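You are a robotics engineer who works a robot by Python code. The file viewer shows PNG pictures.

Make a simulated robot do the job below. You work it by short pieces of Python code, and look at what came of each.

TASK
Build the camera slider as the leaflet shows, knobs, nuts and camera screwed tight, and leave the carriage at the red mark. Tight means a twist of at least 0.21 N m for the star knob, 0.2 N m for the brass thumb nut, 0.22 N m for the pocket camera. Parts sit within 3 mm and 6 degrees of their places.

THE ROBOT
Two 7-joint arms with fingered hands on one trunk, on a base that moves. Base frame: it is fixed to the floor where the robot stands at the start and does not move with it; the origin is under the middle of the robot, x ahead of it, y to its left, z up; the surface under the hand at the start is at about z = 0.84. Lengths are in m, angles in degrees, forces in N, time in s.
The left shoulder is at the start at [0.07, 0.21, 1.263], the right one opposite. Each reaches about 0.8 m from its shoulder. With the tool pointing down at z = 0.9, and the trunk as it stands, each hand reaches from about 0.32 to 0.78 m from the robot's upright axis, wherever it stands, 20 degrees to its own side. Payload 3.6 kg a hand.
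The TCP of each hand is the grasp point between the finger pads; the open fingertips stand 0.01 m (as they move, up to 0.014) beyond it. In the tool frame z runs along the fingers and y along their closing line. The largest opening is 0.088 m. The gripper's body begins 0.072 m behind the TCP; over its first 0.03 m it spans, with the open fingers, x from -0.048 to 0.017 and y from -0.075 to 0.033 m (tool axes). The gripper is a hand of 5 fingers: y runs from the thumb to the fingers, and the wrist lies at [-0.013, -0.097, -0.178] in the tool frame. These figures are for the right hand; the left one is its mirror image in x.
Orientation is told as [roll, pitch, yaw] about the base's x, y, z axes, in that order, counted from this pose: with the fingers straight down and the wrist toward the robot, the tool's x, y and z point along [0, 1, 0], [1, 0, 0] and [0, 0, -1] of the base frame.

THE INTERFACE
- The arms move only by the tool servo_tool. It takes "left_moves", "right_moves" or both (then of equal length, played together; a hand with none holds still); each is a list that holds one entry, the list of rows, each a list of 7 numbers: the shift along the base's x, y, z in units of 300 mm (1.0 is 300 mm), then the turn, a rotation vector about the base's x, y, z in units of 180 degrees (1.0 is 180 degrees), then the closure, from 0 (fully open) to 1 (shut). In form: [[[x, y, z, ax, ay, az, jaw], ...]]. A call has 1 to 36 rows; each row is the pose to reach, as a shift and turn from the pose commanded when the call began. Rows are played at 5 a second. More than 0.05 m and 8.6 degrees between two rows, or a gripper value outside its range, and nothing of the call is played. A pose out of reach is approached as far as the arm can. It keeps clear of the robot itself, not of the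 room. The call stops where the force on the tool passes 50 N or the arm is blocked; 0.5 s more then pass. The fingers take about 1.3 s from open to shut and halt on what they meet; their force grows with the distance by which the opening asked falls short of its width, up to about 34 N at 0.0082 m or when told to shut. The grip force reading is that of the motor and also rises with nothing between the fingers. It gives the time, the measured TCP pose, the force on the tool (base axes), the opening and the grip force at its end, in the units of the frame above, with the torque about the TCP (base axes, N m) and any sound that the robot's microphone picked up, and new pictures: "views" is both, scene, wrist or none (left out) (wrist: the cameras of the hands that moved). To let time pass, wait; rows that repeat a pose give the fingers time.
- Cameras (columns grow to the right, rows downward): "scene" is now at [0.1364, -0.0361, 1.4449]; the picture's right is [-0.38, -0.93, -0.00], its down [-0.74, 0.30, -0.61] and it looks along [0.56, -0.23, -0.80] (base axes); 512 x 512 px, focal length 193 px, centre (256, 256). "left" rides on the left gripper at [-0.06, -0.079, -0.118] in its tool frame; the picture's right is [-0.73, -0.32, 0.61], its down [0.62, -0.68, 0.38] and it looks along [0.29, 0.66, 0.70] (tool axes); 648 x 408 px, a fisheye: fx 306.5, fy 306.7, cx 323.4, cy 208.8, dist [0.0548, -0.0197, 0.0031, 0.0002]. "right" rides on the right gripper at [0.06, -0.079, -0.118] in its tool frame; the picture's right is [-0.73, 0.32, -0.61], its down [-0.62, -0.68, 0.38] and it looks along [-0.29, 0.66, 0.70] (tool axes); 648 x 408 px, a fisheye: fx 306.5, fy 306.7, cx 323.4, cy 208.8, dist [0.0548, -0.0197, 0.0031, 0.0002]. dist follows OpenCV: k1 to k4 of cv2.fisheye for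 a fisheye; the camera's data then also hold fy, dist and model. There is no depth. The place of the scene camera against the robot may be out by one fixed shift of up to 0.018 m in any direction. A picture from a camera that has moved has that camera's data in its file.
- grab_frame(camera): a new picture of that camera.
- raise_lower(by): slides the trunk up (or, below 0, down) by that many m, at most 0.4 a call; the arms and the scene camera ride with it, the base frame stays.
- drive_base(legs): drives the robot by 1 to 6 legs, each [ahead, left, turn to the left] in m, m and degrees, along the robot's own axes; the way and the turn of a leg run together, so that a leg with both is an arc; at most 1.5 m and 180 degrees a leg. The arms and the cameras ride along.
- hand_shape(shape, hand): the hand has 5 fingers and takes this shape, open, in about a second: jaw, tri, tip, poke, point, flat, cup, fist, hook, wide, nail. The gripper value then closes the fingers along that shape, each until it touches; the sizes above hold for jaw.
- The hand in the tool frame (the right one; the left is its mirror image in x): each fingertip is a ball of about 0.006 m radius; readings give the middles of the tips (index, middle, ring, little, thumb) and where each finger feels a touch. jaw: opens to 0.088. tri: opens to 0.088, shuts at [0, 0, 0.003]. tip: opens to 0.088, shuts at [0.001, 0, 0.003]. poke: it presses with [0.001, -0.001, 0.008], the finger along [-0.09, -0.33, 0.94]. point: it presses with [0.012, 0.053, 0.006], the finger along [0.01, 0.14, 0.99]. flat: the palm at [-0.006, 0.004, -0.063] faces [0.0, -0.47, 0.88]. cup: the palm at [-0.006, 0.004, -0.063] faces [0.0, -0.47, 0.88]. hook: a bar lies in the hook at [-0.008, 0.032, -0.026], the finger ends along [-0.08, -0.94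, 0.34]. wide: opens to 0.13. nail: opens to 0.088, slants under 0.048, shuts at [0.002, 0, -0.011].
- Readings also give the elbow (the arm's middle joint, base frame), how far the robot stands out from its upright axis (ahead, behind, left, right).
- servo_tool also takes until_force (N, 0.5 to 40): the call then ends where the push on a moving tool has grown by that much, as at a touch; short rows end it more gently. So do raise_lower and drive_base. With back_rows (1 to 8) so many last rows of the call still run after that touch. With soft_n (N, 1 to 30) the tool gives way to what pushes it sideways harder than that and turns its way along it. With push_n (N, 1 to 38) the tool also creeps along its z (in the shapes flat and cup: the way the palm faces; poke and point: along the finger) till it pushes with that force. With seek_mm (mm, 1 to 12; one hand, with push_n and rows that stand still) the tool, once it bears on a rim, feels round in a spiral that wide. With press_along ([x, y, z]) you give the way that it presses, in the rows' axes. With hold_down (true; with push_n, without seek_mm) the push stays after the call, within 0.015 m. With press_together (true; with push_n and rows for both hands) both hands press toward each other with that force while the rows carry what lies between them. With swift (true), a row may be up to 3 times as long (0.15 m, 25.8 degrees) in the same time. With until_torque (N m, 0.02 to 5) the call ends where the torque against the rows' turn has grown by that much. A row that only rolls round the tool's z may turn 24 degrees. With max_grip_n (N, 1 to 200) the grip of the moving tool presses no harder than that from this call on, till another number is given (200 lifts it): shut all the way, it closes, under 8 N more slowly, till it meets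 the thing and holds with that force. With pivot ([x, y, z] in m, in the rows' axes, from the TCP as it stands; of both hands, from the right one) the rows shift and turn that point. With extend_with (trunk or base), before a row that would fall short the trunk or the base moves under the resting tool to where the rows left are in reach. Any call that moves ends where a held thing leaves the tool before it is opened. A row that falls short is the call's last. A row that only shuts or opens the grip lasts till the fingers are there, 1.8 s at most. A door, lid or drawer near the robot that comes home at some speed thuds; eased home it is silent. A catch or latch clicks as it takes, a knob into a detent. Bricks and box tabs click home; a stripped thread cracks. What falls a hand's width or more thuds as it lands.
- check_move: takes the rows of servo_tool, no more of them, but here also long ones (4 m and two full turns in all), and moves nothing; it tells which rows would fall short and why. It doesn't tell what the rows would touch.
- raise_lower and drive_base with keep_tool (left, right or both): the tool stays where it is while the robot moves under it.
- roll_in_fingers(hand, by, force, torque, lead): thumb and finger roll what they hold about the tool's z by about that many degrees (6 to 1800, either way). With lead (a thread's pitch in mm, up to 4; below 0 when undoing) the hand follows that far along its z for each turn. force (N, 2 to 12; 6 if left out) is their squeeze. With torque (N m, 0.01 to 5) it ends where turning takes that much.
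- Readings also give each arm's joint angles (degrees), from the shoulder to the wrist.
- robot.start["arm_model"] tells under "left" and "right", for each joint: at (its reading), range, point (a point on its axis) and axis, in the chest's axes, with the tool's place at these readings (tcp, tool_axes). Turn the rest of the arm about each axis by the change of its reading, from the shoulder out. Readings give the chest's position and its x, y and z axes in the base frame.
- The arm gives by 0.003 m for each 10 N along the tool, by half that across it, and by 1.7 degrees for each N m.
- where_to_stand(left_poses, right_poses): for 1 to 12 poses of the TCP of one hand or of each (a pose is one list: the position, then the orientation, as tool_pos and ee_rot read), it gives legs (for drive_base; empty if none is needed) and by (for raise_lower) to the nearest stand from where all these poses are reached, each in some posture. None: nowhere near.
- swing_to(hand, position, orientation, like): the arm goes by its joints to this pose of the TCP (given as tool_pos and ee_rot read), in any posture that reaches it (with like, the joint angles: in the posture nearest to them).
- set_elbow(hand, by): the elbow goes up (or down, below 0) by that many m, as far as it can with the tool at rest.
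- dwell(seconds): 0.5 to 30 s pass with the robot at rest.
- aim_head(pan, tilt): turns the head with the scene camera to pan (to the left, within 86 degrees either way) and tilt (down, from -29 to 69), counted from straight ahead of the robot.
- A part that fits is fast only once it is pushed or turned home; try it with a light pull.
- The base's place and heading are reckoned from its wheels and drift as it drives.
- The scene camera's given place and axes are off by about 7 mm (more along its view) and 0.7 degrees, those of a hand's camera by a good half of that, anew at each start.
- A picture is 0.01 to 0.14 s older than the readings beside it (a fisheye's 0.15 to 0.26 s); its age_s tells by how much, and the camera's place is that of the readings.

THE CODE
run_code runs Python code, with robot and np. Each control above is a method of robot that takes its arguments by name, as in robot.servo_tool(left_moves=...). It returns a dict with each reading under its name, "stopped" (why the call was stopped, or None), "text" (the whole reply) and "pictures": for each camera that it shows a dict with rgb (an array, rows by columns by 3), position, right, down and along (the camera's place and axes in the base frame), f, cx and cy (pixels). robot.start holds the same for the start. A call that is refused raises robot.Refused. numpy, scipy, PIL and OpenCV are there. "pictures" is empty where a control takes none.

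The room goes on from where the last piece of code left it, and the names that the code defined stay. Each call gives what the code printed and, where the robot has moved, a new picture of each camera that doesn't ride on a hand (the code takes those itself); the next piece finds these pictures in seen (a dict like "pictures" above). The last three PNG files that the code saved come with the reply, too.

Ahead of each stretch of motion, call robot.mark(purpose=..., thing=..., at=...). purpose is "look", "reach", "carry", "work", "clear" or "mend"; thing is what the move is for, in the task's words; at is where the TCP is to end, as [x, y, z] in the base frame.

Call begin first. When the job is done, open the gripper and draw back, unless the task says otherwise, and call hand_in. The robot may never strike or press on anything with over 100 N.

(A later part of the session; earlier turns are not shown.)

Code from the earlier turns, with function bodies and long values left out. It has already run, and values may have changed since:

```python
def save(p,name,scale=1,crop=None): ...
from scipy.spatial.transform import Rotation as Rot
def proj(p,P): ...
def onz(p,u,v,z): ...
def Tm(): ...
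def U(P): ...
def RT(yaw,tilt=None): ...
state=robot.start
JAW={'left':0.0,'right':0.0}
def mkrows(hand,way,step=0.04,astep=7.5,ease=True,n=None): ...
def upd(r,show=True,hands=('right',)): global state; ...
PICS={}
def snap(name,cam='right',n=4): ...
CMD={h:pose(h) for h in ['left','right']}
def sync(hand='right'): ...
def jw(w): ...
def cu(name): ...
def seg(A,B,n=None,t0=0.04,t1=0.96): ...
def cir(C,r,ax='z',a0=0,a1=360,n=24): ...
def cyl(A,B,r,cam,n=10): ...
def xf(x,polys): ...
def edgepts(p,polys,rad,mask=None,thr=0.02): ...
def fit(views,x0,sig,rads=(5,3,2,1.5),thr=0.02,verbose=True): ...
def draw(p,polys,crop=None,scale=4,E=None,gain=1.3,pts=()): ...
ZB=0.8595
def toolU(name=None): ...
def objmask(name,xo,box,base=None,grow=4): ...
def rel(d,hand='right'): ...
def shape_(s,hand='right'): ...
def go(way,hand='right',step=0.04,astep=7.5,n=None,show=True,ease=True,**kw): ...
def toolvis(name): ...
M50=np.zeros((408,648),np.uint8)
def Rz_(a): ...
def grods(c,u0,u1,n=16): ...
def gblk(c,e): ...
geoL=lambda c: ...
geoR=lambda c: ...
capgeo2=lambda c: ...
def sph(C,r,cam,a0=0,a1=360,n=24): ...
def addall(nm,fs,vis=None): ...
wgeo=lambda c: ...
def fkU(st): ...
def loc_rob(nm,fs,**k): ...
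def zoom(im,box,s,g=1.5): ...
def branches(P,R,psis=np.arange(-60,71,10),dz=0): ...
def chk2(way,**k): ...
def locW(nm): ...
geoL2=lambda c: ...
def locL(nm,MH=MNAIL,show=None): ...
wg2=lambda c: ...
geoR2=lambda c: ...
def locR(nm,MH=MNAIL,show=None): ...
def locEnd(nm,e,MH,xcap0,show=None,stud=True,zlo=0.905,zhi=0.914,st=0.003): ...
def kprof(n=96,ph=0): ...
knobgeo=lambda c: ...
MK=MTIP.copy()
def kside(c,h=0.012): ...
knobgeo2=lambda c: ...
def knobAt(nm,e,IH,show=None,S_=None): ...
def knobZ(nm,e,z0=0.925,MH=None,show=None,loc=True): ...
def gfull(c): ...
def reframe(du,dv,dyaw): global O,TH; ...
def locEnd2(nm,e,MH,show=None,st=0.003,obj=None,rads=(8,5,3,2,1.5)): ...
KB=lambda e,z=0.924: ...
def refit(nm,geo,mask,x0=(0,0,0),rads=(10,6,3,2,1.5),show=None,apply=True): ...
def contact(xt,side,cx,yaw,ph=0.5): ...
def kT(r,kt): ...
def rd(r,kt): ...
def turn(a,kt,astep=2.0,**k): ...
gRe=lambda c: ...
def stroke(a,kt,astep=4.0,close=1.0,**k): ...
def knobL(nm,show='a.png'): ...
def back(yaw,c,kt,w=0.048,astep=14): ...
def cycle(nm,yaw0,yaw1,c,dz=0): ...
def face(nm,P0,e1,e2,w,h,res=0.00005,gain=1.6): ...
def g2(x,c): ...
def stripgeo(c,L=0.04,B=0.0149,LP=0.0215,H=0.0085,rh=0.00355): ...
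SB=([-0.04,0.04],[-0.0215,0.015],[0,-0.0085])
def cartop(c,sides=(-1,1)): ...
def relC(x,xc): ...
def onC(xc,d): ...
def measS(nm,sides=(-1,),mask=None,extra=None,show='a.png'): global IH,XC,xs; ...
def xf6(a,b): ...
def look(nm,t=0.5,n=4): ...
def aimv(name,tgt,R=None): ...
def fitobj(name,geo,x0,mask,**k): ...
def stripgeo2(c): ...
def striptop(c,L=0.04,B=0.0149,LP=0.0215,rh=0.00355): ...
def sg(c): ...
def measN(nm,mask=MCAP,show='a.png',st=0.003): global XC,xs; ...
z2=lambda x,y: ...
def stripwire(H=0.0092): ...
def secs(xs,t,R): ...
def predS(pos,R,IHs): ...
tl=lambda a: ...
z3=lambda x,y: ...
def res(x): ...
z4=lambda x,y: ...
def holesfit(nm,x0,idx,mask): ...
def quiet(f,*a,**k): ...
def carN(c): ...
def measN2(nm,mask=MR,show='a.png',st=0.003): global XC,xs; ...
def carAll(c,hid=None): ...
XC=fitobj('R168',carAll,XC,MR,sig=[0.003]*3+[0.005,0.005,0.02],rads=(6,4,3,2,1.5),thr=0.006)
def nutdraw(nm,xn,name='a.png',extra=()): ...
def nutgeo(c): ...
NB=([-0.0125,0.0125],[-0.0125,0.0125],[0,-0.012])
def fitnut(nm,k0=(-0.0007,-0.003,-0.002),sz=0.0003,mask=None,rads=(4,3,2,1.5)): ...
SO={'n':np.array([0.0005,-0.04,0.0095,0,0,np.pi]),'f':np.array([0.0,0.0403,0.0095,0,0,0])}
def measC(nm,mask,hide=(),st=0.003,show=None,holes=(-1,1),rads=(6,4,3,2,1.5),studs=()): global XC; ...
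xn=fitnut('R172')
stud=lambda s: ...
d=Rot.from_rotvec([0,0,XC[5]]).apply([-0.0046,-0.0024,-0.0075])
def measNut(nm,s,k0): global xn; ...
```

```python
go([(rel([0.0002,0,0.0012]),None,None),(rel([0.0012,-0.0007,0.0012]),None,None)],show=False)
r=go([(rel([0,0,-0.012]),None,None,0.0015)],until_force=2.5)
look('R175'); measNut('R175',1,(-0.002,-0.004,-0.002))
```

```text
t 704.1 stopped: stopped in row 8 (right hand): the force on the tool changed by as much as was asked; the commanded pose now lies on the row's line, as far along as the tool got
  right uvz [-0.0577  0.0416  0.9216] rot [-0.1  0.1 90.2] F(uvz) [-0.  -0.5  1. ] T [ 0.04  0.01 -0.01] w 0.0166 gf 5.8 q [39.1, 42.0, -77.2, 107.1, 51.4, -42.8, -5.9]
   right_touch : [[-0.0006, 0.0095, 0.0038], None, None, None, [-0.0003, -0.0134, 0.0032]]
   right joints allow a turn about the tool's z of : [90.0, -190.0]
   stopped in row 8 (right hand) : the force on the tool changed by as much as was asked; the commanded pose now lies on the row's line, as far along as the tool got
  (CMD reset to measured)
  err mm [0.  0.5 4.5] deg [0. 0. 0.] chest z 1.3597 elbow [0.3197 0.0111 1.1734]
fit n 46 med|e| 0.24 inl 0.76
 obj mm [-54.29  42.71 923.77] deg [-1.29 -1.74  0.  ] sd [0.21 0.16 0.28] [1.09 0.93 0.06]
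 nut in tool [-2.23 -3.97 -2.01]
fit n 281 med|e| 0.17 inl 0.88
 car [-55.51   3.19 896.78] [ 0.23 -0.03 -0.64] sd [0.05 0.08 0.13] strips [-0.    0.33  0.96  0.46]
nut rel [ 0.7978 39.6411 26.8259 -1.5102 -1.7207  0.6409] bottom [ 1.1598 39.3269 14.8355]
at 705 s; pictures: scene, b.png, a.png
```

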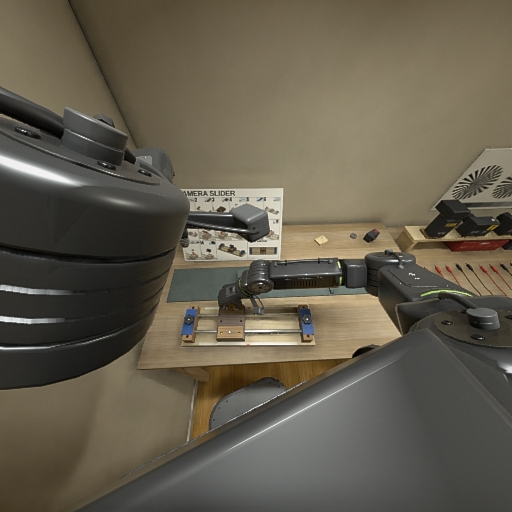

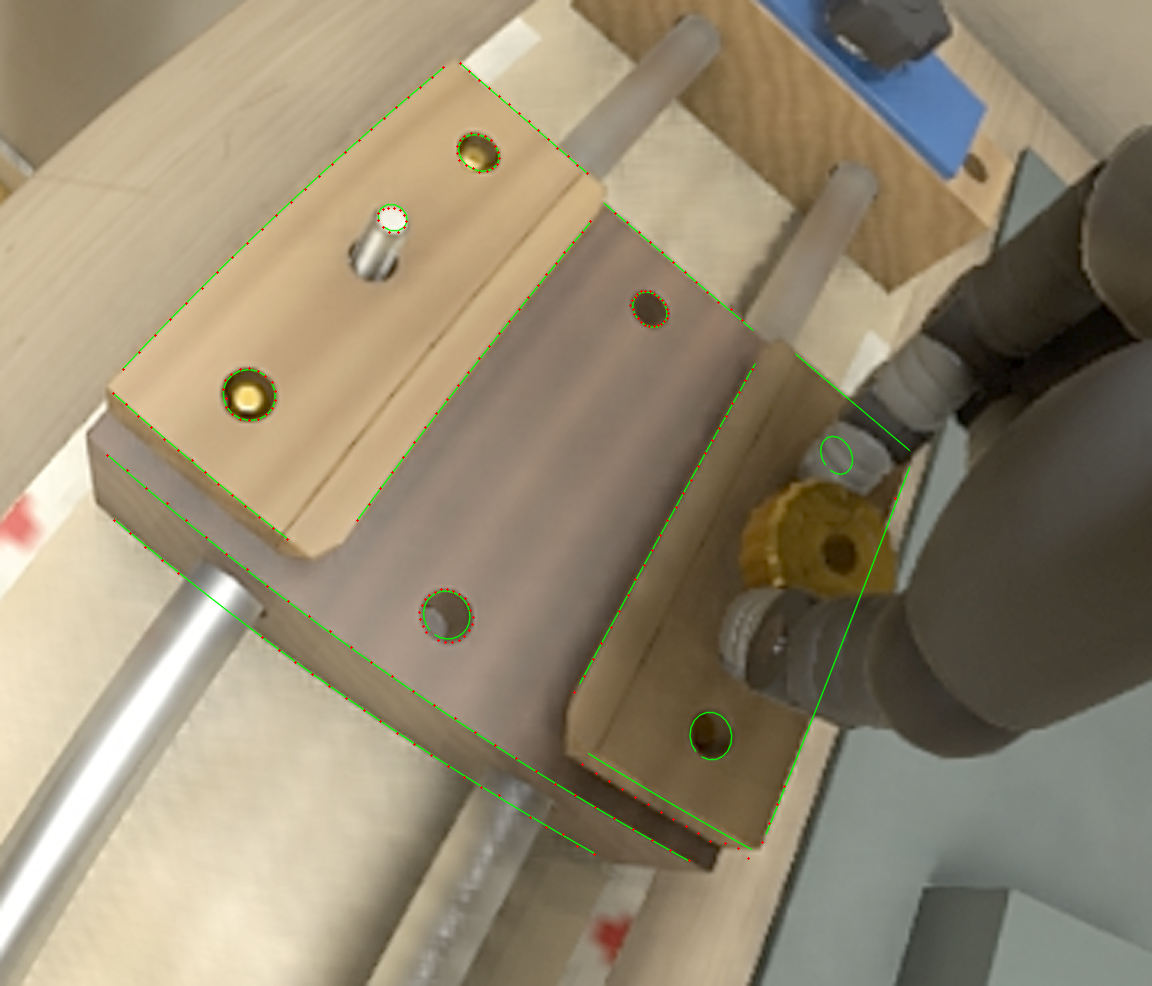

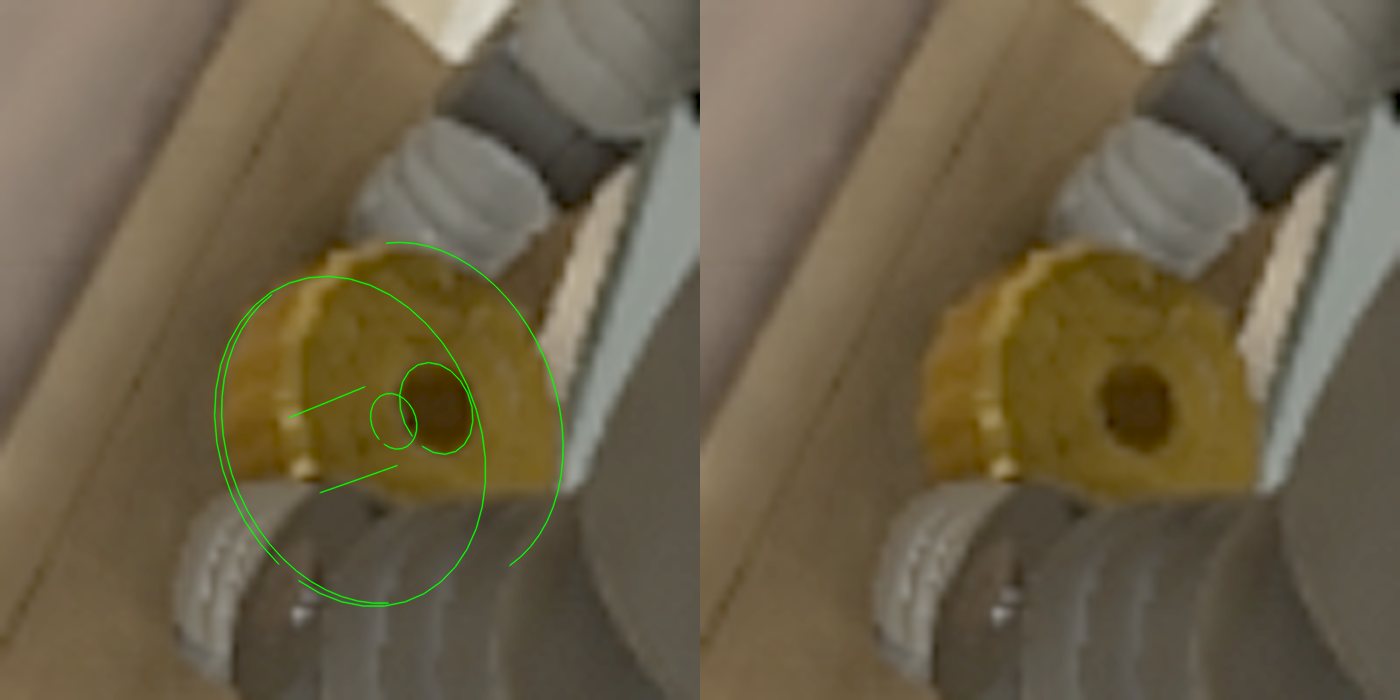

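```python
robot.mark(purpose='work',thing='brass thumb nut (first)',at=[float(x) for x in rel([0,0,-0.0035])])
r=robot.roll_in_fingers(hand='right',by=1000,force=6,lead=1.25); upd(r); sync(); JAW['right']=jw(r['right_grip_width']); print(r['text'][-120:])
look('R176')
def nutZ(nm,s,z0,mask=None,show='a.png'):
    mask=MK if mask is None else mask
    x0=xf6(XC,np.r_[0,s*0.04,z0,0,0,0]); measC(nm,mask,[(x0,NB)],studs=(-1,) if s>0 else (),show='b.png',st=0.005,rads=(10,6,4,3,2,1.5))
    x0=xf6(XC,np.r_[0,s*0.04,z0,0,0,0]); x0[3:]=0
    x=fitobj(nm,nutgeo,x0,mask,sig=[0.0002,0.0002,0.002,0.003,0.003,0.001],rads=(4,3,2,1.5),thr=0.008); t,R=toolvis(nm)
    print('nut rel',relC(x,XC)[:3],'in tool',R.T@(x[:3]-t)*1000); nutdraw(nm,x,show,xf(XC,[cir((0,s*0.04,0.021),0.002)])); return x
xn=nutZ('R176',1,0.023)
```

```text
t 752.3 stopped: None
  right uvz [-0.0579  0.0401  0.9182] rot [-0.1  0.1 90.2] F(uvz) [ 0.6 -0.3 -0.6] T [-0.02 -0.02 -0.05] w 0.0256 gf 0.0 q [38.9, 41.7, -77.3, 106.5, 51.2, -42.4, -6.1]
   fingers rolled : 1006.0
   strokes : 24
0.0018], [0.0001, 1.0, 0.0005], [0.0018, -0.0005, 1.0]]
head pan, tilt: [-22.2, 52.6]
fingers rolled: 1006.0
strokes: 24
fit n 218 med|e| 0.15 inl 0.89
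 car [-59.59   3.39 897.66] [ 0.08  0.73 -0.89] sd [0.07 0.07 0.12] strips [ 0.07  0.67  2.35 -0.25]
fit n 37 med|e| 0.24 inl 0.92
 obj mm [-58.84  43.03 921.46] deg [-0.02 -0.    0.  ] sd [0.16 0.13 0.25] [0.17 0.17 0.06]
nut rel [-0.1662 39.6847 23.7504] in tool [-2.6814  0.7165 -2.5322]
at 753 s; pictures: scene, b.png, a.png
```

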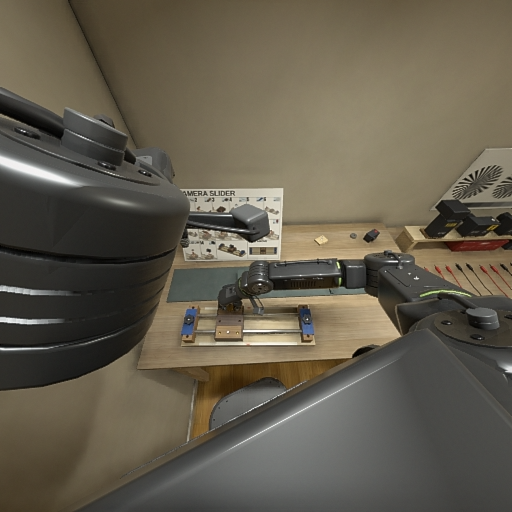

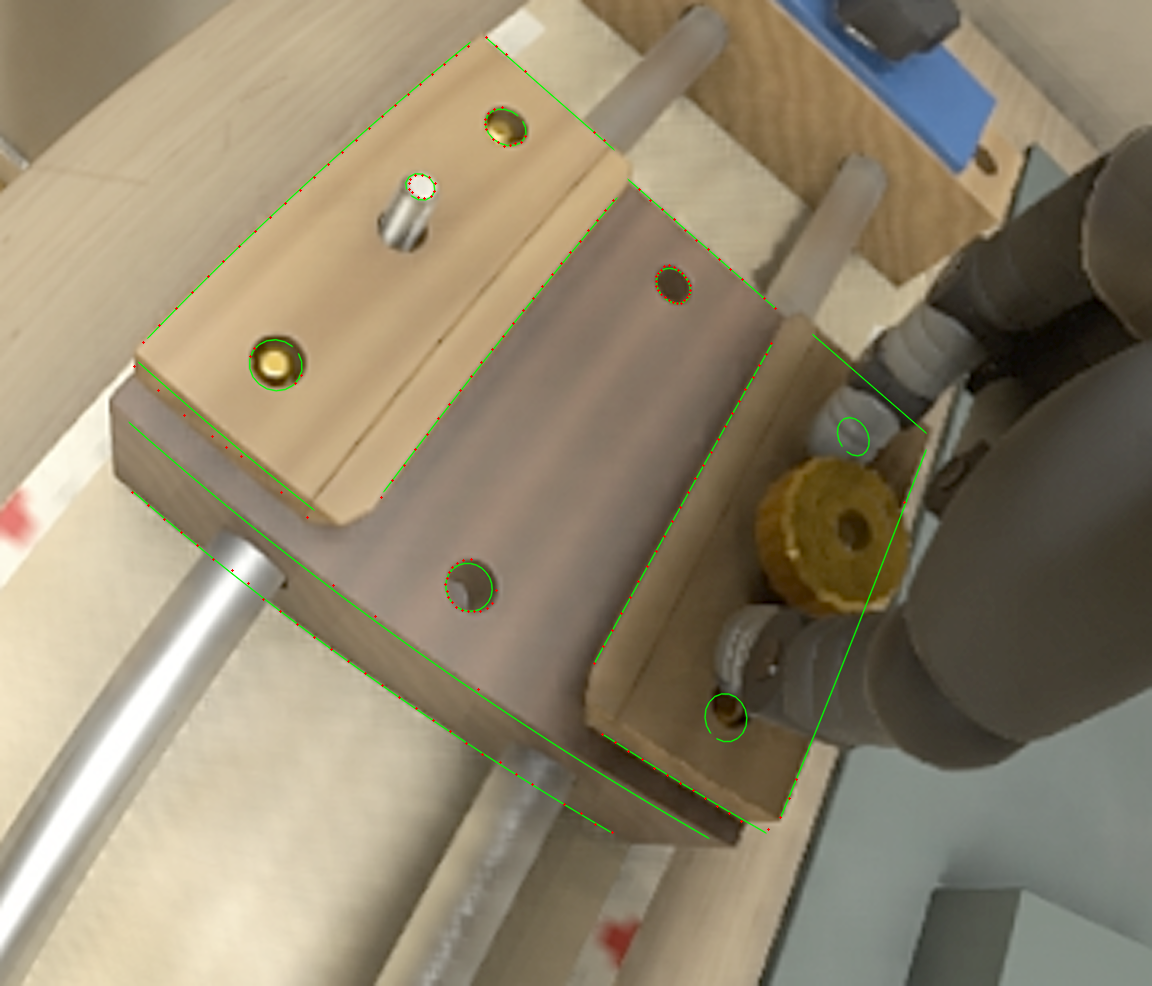

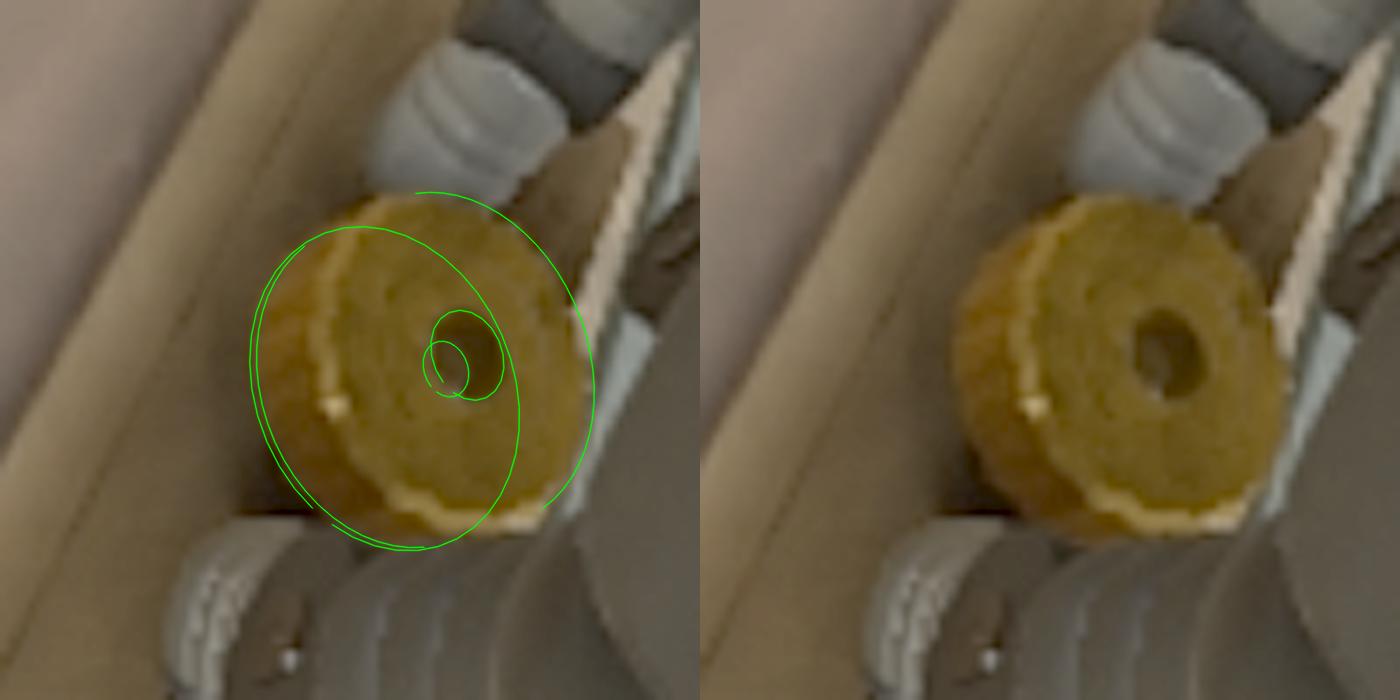

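```python
XC[3:5]=0; xn=quiet(nutZ,'R176',1,0.023); print(relC(xn,XC),XC)
r=robot.roll_in_fingers(hand='right',by=380,force=6,lead=1.0); upd(r); sync(); JAW['right']=jw(r['right_grip_width']); print(r['text'][-160:])
look('R177'); XC[3:5]=0; xn=nutZ('R177',1,0.0225)
```

```text
[ 0.036  39.9209 23.1908 -0.1551 -0.1417  0.8626] [-0.06    0.0034  0.8976  0.0024  0.0024 -0.0151]
t 776.6 stopped: it turns too hard, or the strokes slip, at about 0.09 N m
  right uvz [-0.0576  0.0407  0.9172] rot [ 0.   0.  90.2] F(uvz) [ 1.  -3.7  1.5] T [-0.   -0.08  0.12] w 0.0246 gf 0.2 q [39.0, 41.7, -77.4, 106.2, 51.7, -42.2, -6.6]
   left_mean force : [-0.02, 0.08, 0.02]
   right_mean force : [-0.61, 0.89, -0.01]
   right_touch : [[0.0049, 0.021, 0.0102], None, None, None, [-0.0036, -0.0213, 0.01]]
   fingers rolled : 376.0
   strokes : 10
004], [0.0013, -0.0004, 1.0]]
head pan, tilt: [-22.2, 52.6]
fingers rolled: 376.0
strokes: 10
stopped: it turns too hard, or the strokes slip, at about 0.09 N m
fit n 168 med|e| 0.69 inl 0.52
 car [-60.77   3.37 896.14] [ 0.3  -0.16 -0.29] sd [0.11 0.11 0.24] strips [-0.33 -0.92 -0.21  0.05]
fit n 23 med|e| 0.45 inl 0.70
 obj mm [-60.66  43.15 918.46] deg [0.   0.01 0.  ] sd [0.18 0.14 0.29] [0.17 0.17 0.06]
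nut rel [-0.0358 39.8904 22.1158] in tool [-2.369   3.6393 -2.4221]
at 778 s; pictures: scene, b.png, a.png
```

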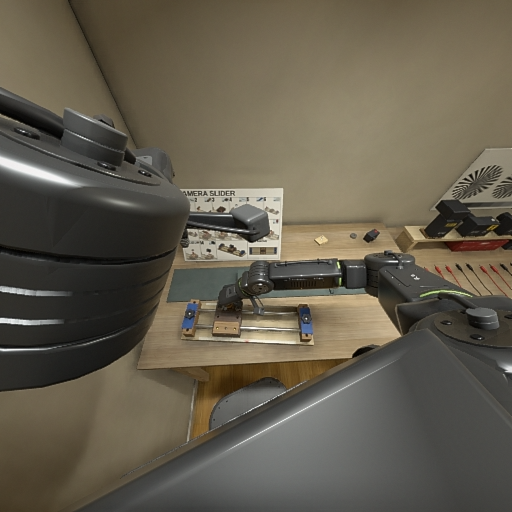

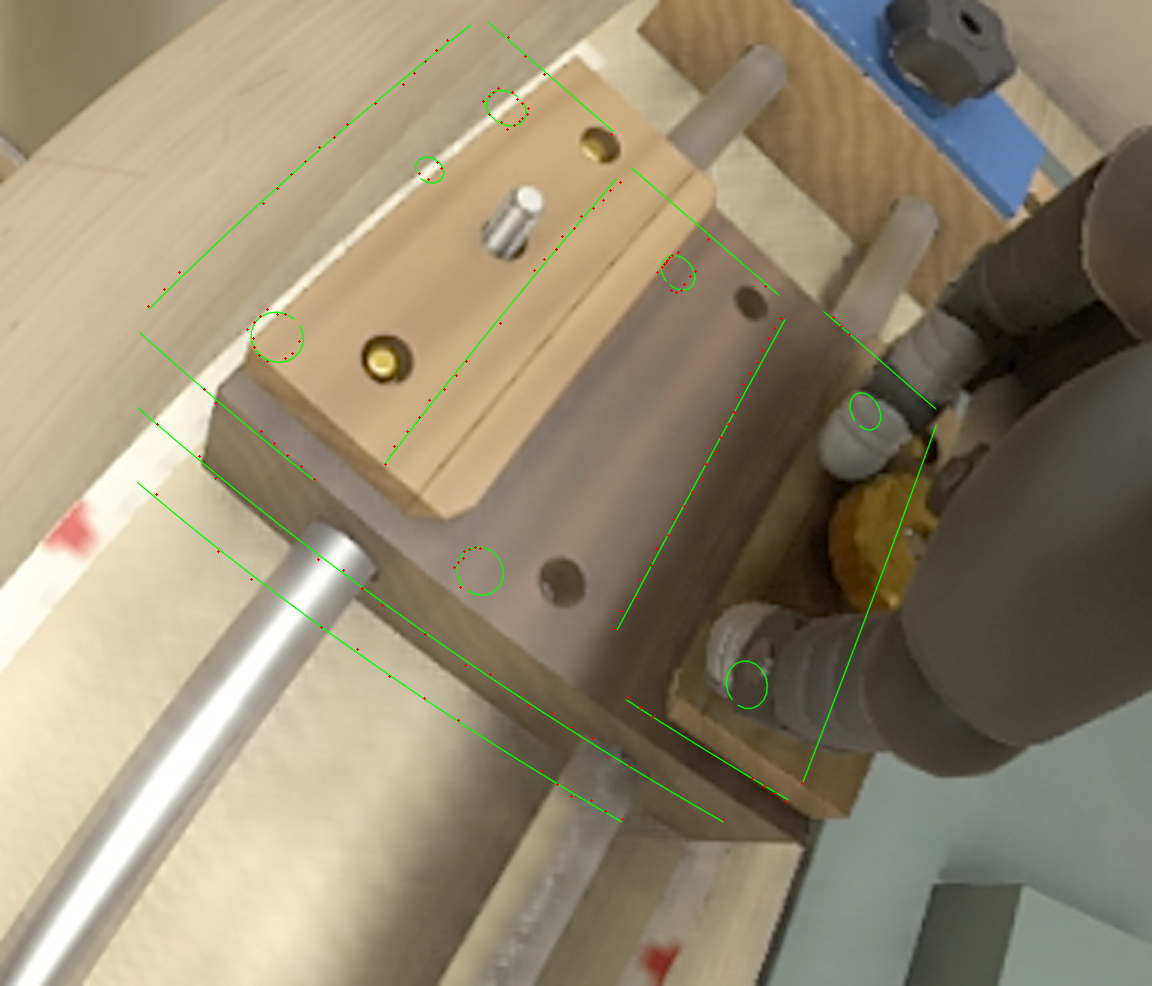

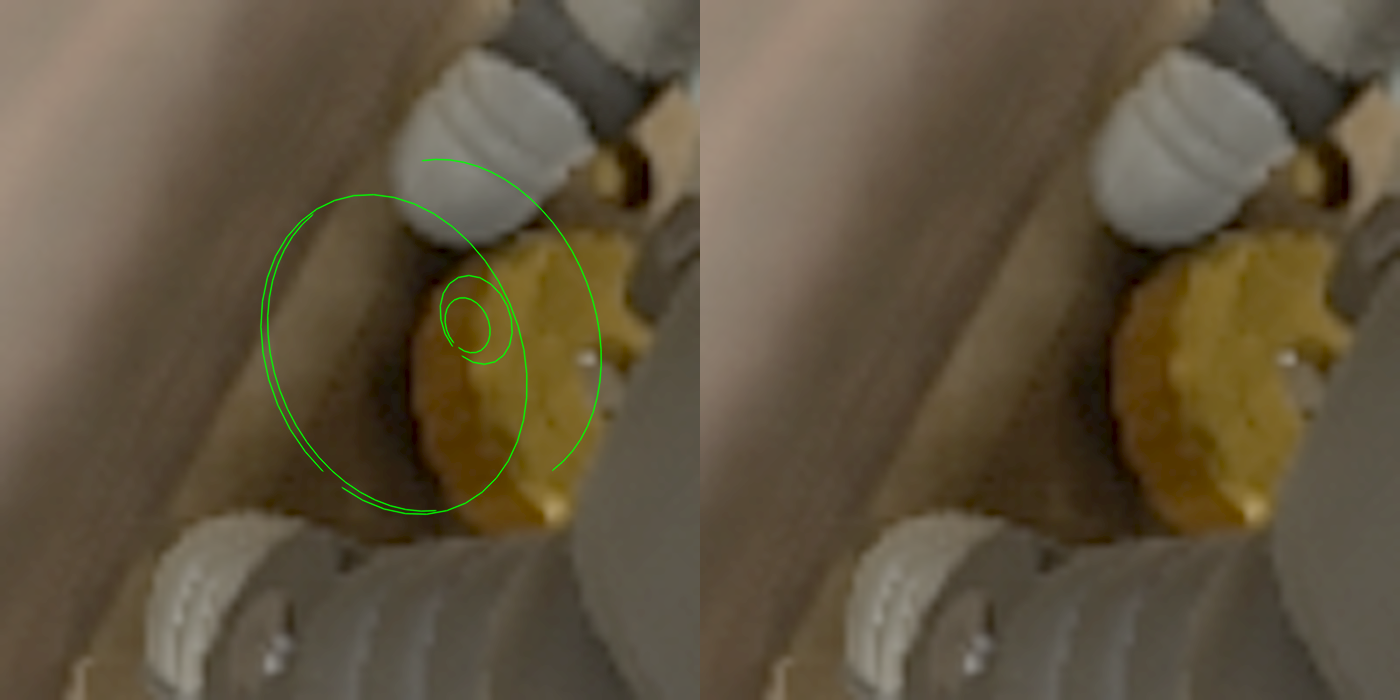

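```python
p=cu('R177'); z5=lambda x,y:(60+(x+0.5)/3.2-0.5,100+(y+0.5)/3.2-0.5)
hl=onz(p,*z5(750,302),0.8975); hr=onz(p,*z5(562,582),0.8975); print(hl,hr)
d=hr-hl; XC=np.r_[(hl+hr)/2,0,0,np.arctan2(d[1],d[0])]
x0=xf6(XC,np.r_[0,0.04,0.0225,0,0,0]); measC('R177',MK,[(x0,NB)],studs=(-1,),show='b.png',rads=(4,3,2,1.5))
def onframe(x,du,dv,dyaw):
    Rf=Rot.from_rotvec([0,0,np.radians(dyaw)]); return np.r_[Rf.inv().apply(x[:3]-[du,dv,0]),(Rf.inv()*Rot.from_rotvec(x[3:])).as_rotvec()]
rm=onz(p,*z5(72,530),ZB); rf=onz(p,*z5(660,962),ZB); print('red marks',rm,rf)
t,R=toolvis('R177'); print('nut in tool',R.T@(xf6(XC,np.r_[0,0.04,0.0225,0,0,0])[:3]-t)*1000)
```

```text
[-0.0983  0.0175  0.8975] [-0.0332  0.014   0.8975]
fit n 259 med|e| 0.11 inl 0.93
 car [-66.94  16.44 895.68] [-0.   -0.07 -3.29] sd [0.06 0.07 0.13] strips [0.08 0.39 0.17 0.02]
red marks [-0.003  -0.0508  0.8595] [0.0043 0.073  0.8595]
nut in tool [-15.6194   7.5755  -2.1111]
at 778 s; pictures: b.png
```

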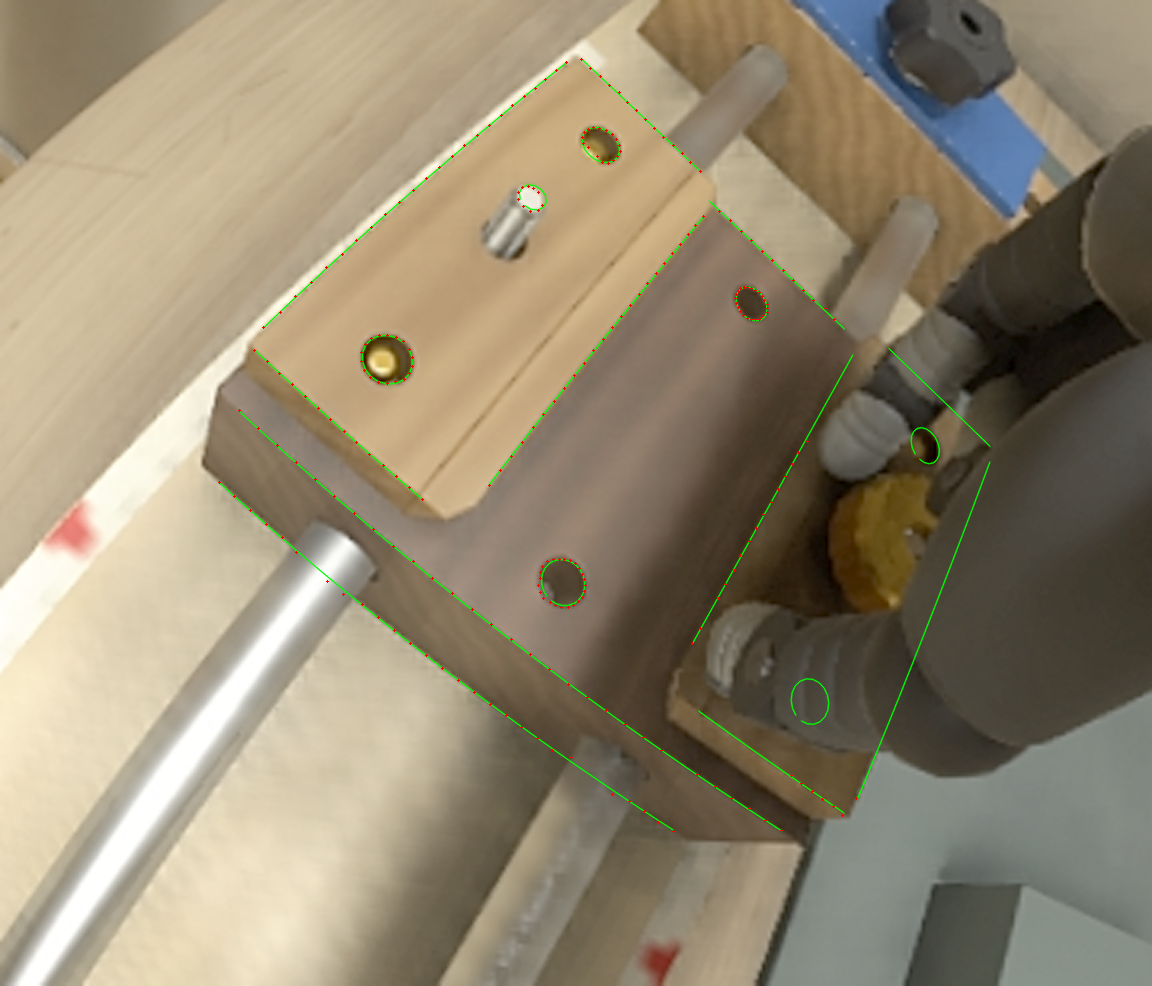

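```python
XC=onframe(XC,0.0006,0.0118,-3.3); reframe(0.0006,0.0118,-3.3); print(XC)
def RTt(yaw,thumb=0.0): return RT(yaw)@Rot.from_rotvec(np.radians([-thumb,0,0])).as_matrix()
Rg=RTt(108,1.5); kt=np.array([0.0012,-0.0015,-0.001]); NT=xf6(XC,np.r_[0,0.04,0.0225,0,0,0])[:3]; tgt=NT-(Tm().T@Rg)@kt
pos,Rc=aimv('R177',tgt,Rg); print(U(pos),tgt)
robot.mark(purpose='reach',thing='brass thumb nut (first)',at=[float(x) for x in pos])
go([(rel([0,0,0.008]),None,jw(0.03),0.006),(rel([0,0,0.017]),None,jw(0.034)),(pos+[0,0,0.02],Rc,jw(0.044))],astep=9,show=False)
shape_('jaw')
go([(pos+[0,0,0.01],Rc,jw(0.046),0.006),(pos+[0,0,0.001],Rc,jw(0.042),0.005)])
look('R178'); xn=nutZ('R178',1,0.0225,mask=M50); print(state['right_fingertips'],state.get('right_touch'))
```

```text
frame [ 0.4515 -0.098   0.    ] -24.688979672944484
[-0.0677  0.0007  0.8957 -0.     -0.0012  0.0001]
[-0.0702  0.0413  0.9184] [-0.0695  0.0414  0.9172]
t 780.2 stopped: None
  right uvz [-0.0694  0.0424  0.9369] rot [  0.1  -1.6 107.6] F(uvz) [ 0.4 -0.1 -0.1] T [-0.    0.01  0.01] w 0.0785 gf 0.0 q [46.5, 40.7, -79.6, 100.8, 74.2, -43.3, -32.4]
[[0.0043, 0.0459, 0.0031], [-0.009, 0.0441, 0.0031], [-0.0238, 0.046, 0.0011], [-0.0361, 0.0384, -0.012], [0.0002, -0.0491, 0.0011]]
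t 782.3 stopped: None
  right uvz [-0.0704  0.0415  0.9189] rot [  0.1  -1.6 107.6] F(uvz) [ 0.5 -0.1 -0.1] T [-0.01  0.03 -0.01] w 0.0433 gf 0.1 q [45.0, 39.4, -80.0, 97.6, 74.5, -41.5, -35.0]
   right joints allow a turn about the tool's z of : [110.0, -160.0]
  err mm [-0.3  0.1 -0.5] deg [ 0.06 -0.   -0.3 ] chest z 1.3592 elbow [0.2967 0.0331 1.1849]
fit n 299 med|e| 0.13 inl 0.93
 car [-68.49   1.23 897.76] [ 0.15  0.03 -0.11] sd [0.06 0.08 0.13] strips [0.07 0.6  0.34 0.14]
fit n 39 med|e| 0.30 inl 0.82
 obj mm [-68.45  41.19 919.42] deg [ 0. -0. -0.] sd [0.18 0.09 0.25] [0.17 0.17 0.06]
nut rel [-0.05   40.0134 21.5502] in tool [ 0.7597 -1.2578 -0.2062]
[[0.0051, 0.0272, 0.0037], [-0.0087, 0.0275, 0.0035], [-0.0238, 0.0274, 0.0011], [-0.0362, 0.0299, -0.0095], [-0.0002, -0.0271, 0.0022]] None
at 783 s; pictures: scene, b.png, a.png
```

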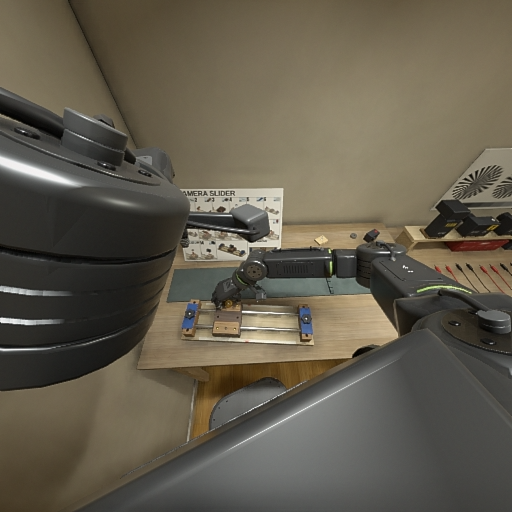

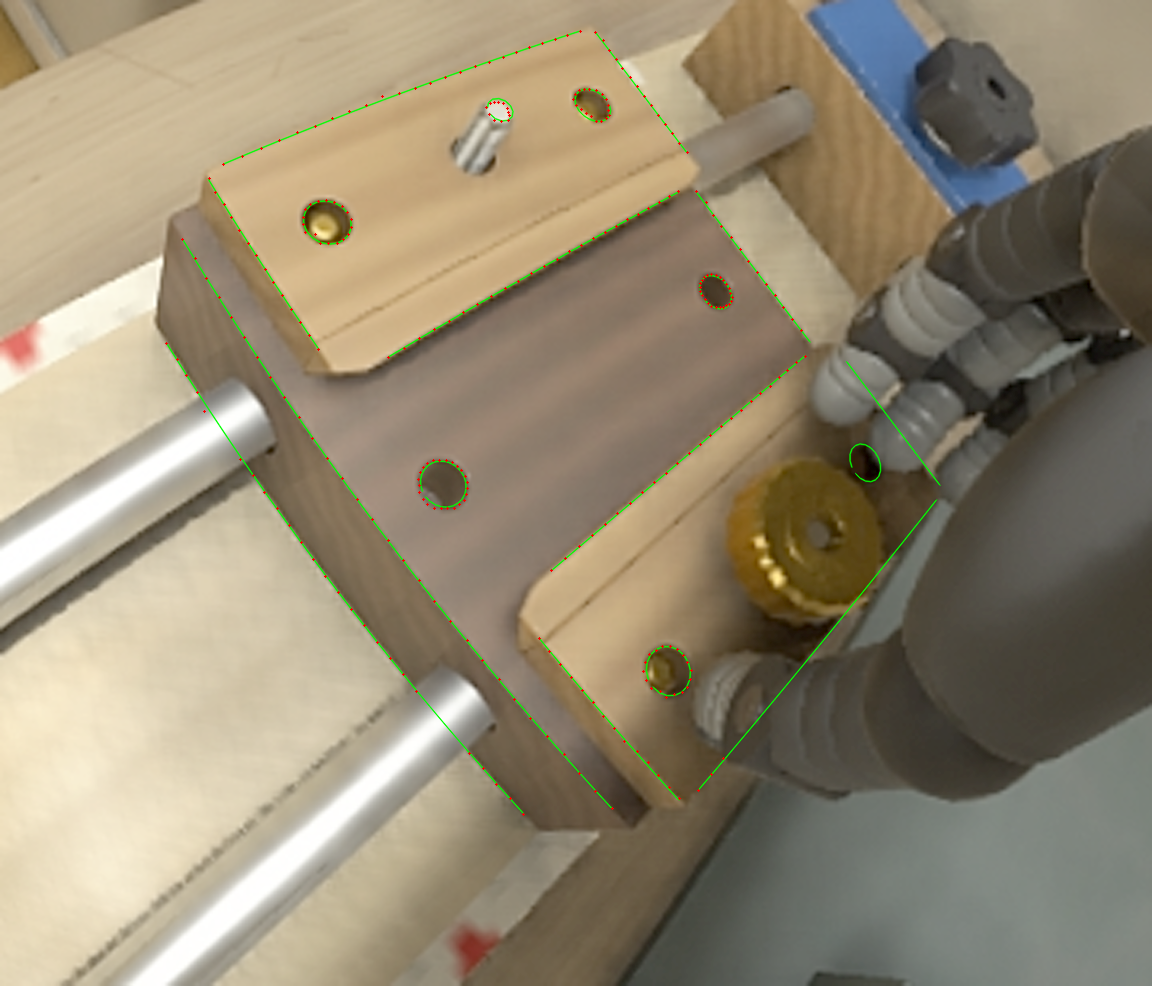

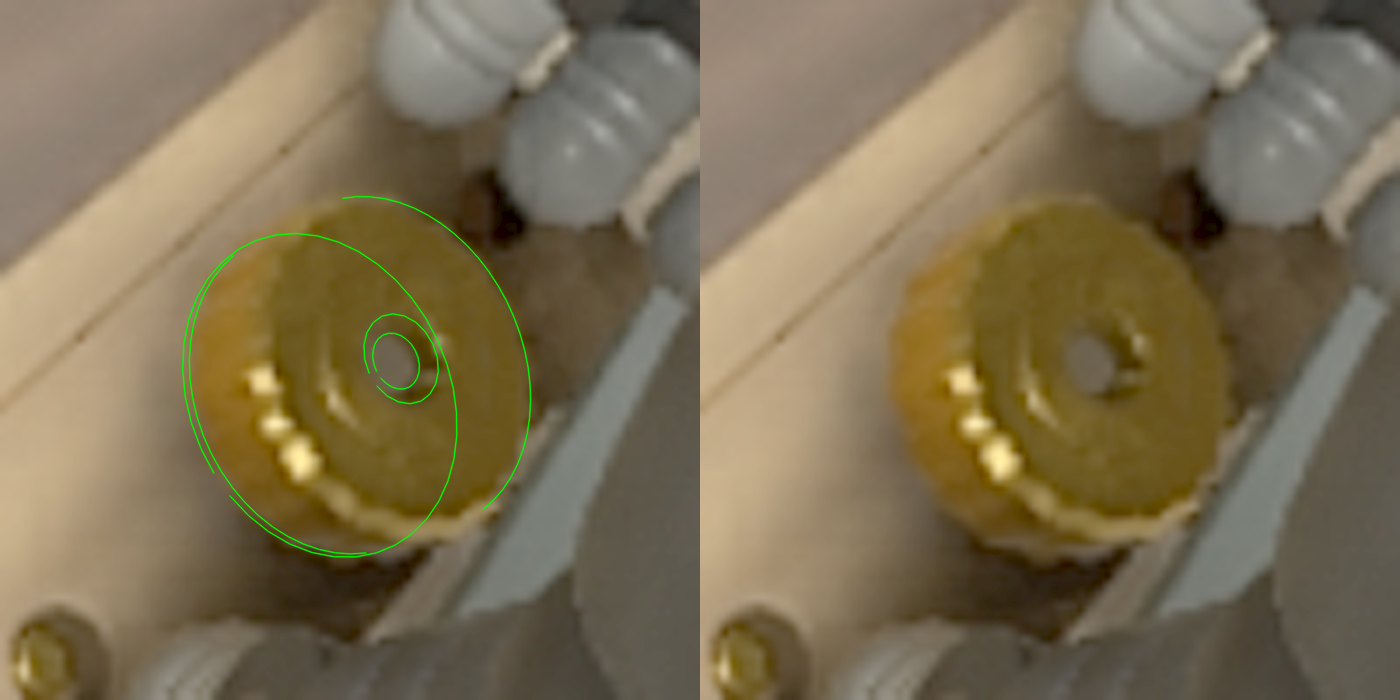

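```python
import inspect
from PIL import Image
p=PICS['R178']; Image.fromarray(p['rgb']).resize((1296,816),Image.LANCZOS).save('a.png')
print(toolU()); print(state['right_fingertips'], state['right_ft_force'], state['right_ft_torque'])
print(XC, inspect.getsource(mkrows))
```

```text
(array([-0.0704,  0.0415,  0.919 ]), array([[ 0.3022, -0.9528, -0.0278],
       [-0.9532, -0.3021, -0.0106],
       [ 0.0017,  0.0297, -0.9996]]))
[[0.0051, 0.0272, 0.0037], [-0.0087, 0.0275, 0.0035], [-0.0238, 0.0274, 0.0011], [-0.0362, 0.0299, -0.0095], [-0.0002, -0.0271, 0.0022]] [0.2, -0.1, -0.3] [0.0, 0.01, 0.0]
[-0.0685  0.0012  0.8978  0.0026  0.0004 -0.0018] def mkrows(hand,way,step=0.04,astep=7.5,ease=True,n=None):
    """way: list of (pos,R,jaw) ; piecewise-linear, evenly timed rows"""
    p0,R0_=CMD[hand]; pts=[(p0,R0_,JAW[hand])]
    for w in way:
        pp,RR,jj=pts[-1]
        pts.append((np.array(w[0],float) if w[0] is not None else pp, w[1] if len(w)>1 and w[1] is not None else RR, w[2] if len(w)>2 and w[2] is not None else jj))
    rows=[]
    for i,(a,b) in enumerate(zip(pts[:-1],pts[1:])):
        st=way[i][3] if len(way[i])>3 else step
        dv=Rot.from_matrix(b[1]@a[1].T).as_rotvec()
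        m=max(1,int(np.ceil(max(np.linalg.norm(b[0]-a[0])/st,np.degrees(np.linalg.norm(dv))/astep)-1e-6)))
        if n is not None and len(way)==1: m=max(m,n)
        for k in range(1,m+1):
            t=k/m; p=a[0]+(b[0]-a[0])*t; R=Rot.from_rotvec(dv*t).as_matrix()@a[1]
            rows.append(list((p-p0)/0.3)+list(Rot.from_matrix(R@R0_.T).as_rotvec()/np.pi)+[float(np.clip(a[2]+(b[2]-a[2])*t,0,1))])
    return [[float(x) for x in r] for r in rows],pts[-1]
at 783 s; pictures: a.png
```

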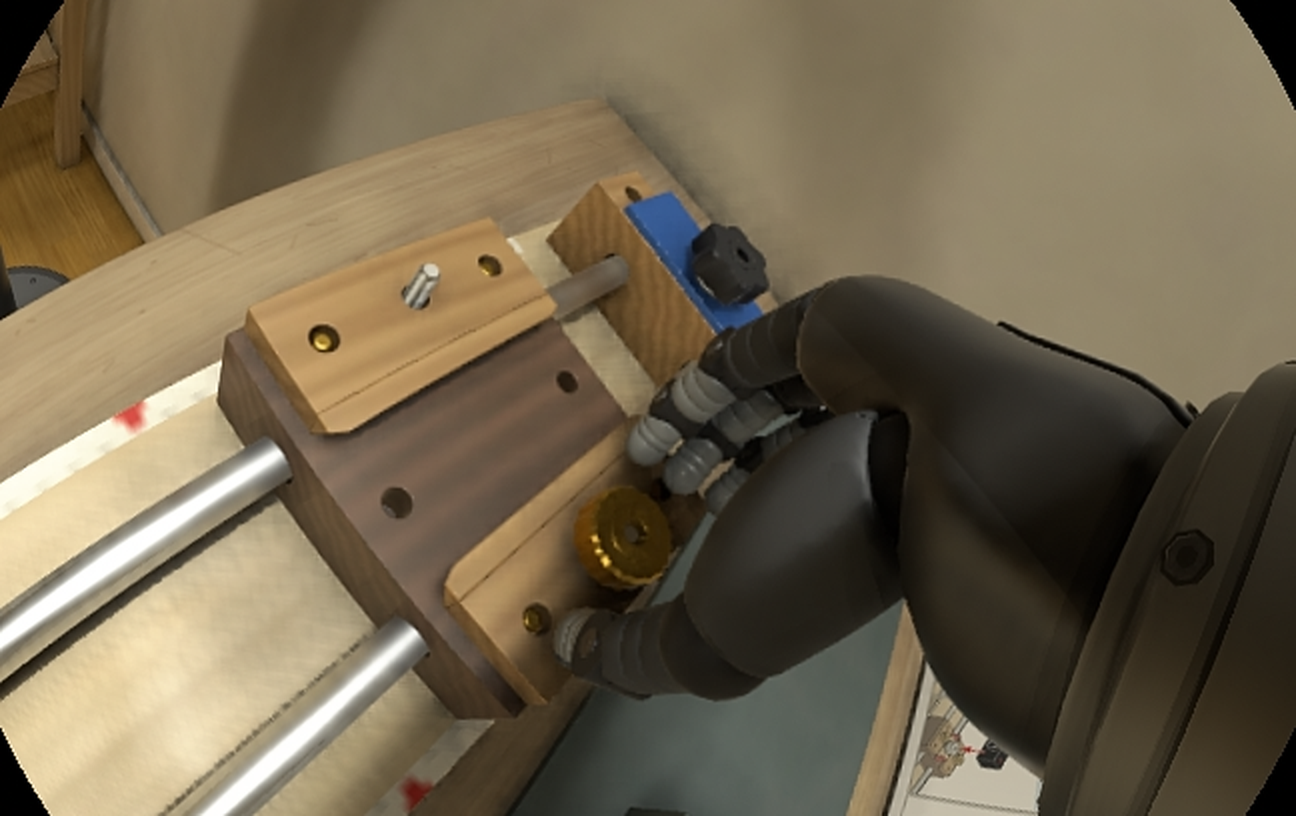

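```python
kt=np.array([0.001,-0.001,0])
p,R=CMD['right']; cN=p+R@kt
robot.mark(purpose='work',thing='brass thumb nut',at=[float(x) for x in p])
r=stroke(-48,kt,max_grip_n=200,until_torque=0.24); rd(r,kt)
print(r['text'][:900])
```

```text
t 786.9 None yaw 60.2 F [ 0.9 -0.8  0.8] twist 0.07 w 0.0114 gf 34.2 tips [[4.6, 14.1, 4.0], [-8.7, 11.9, 2.7], [-23.4, 8.5, 0.5], [3.6, -14.0, 1.7]] [True, True, False, False, True] []
t: 786.9
left_tool_pos: [0.4742, -0.0129, 1.3694]
left_ee_rot: [-1.6, -27.9, -2.3]
left_ft_force: [0.0, -0.3, -0.6]
left_ft_torque: [-0.02, -0.03, -0.02]
left_grip_width: 0.0877
left_finger_force: 0.1
left_shape: jaw
left_fingertips: [[-0.0046, 0.0487, 0.0019], [0.0087, 0.0501, 0.0025], [0.0232, 0.0502, 0.0001], [0.0367, 0.0481, -0.0159], [0.0002, -0.0496, 0.0016]]
left_joint angles: [155.3, 14.7, -106.1, 138.4, 76.2, -76.7, 125.2]
left_elbow: [0.3075, 0.2611, 1.6329]
right_tool_pos: [0.5196, -0.0531, 0.9187]
right_ee_rot: [0.3, -1.6, 35.5]
right_ft_force: [-1.2, 0.3, -0.8]
right_ft_torque: [0.04, -0.01, 0.07]
right_grip_width: 0.0114
right_finger_force: 34.2
right_shape: jaw
right_fingertips: [[0.0046, 0.0141, 0.004], [-0.0087, 0.0119, 0.0027], [-0.0234, 0.0085, 0.0005], [-0.0349, 0.0089, -0.0103], [0.0036, -0.014, 0.0017]]
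right_touch: [[0.0049, 0.0117, 0.0044], [-0.006, 0.0106, 0.0028
at 787 s; pictures: scene
```

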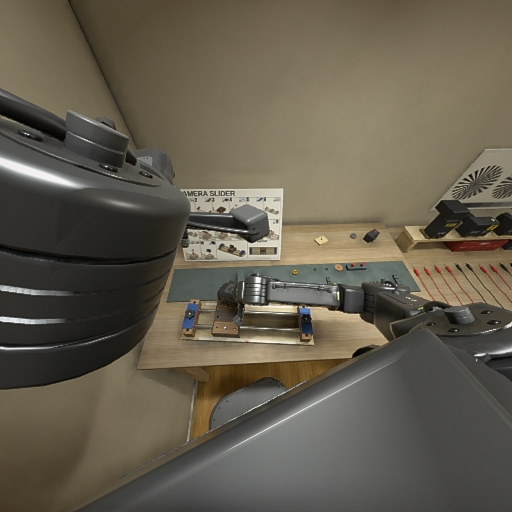

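```python
print(r['right_touch'], r['right_joint angles'])
p=snap('R179'); Image.fromarray(p['rgb'][150:400,180:480]).resize((1200,1000),Image.LANCZOS).save('a.png')
Image.fromarray(p['rgb']).resize((1296,816),Image.LANCZOS).save('b.png')
```

```text
[[0.0049, 0.0117, 0.0044], [-0.006, 0.0106, 0.0028], None, None, [0.0026, -0.0108, 0.0017]] [24.0, 36.5, -63.8, 110.6, 17.1, -54.4, 33.7]
at 787 s; pictures: a.png, b.png
```

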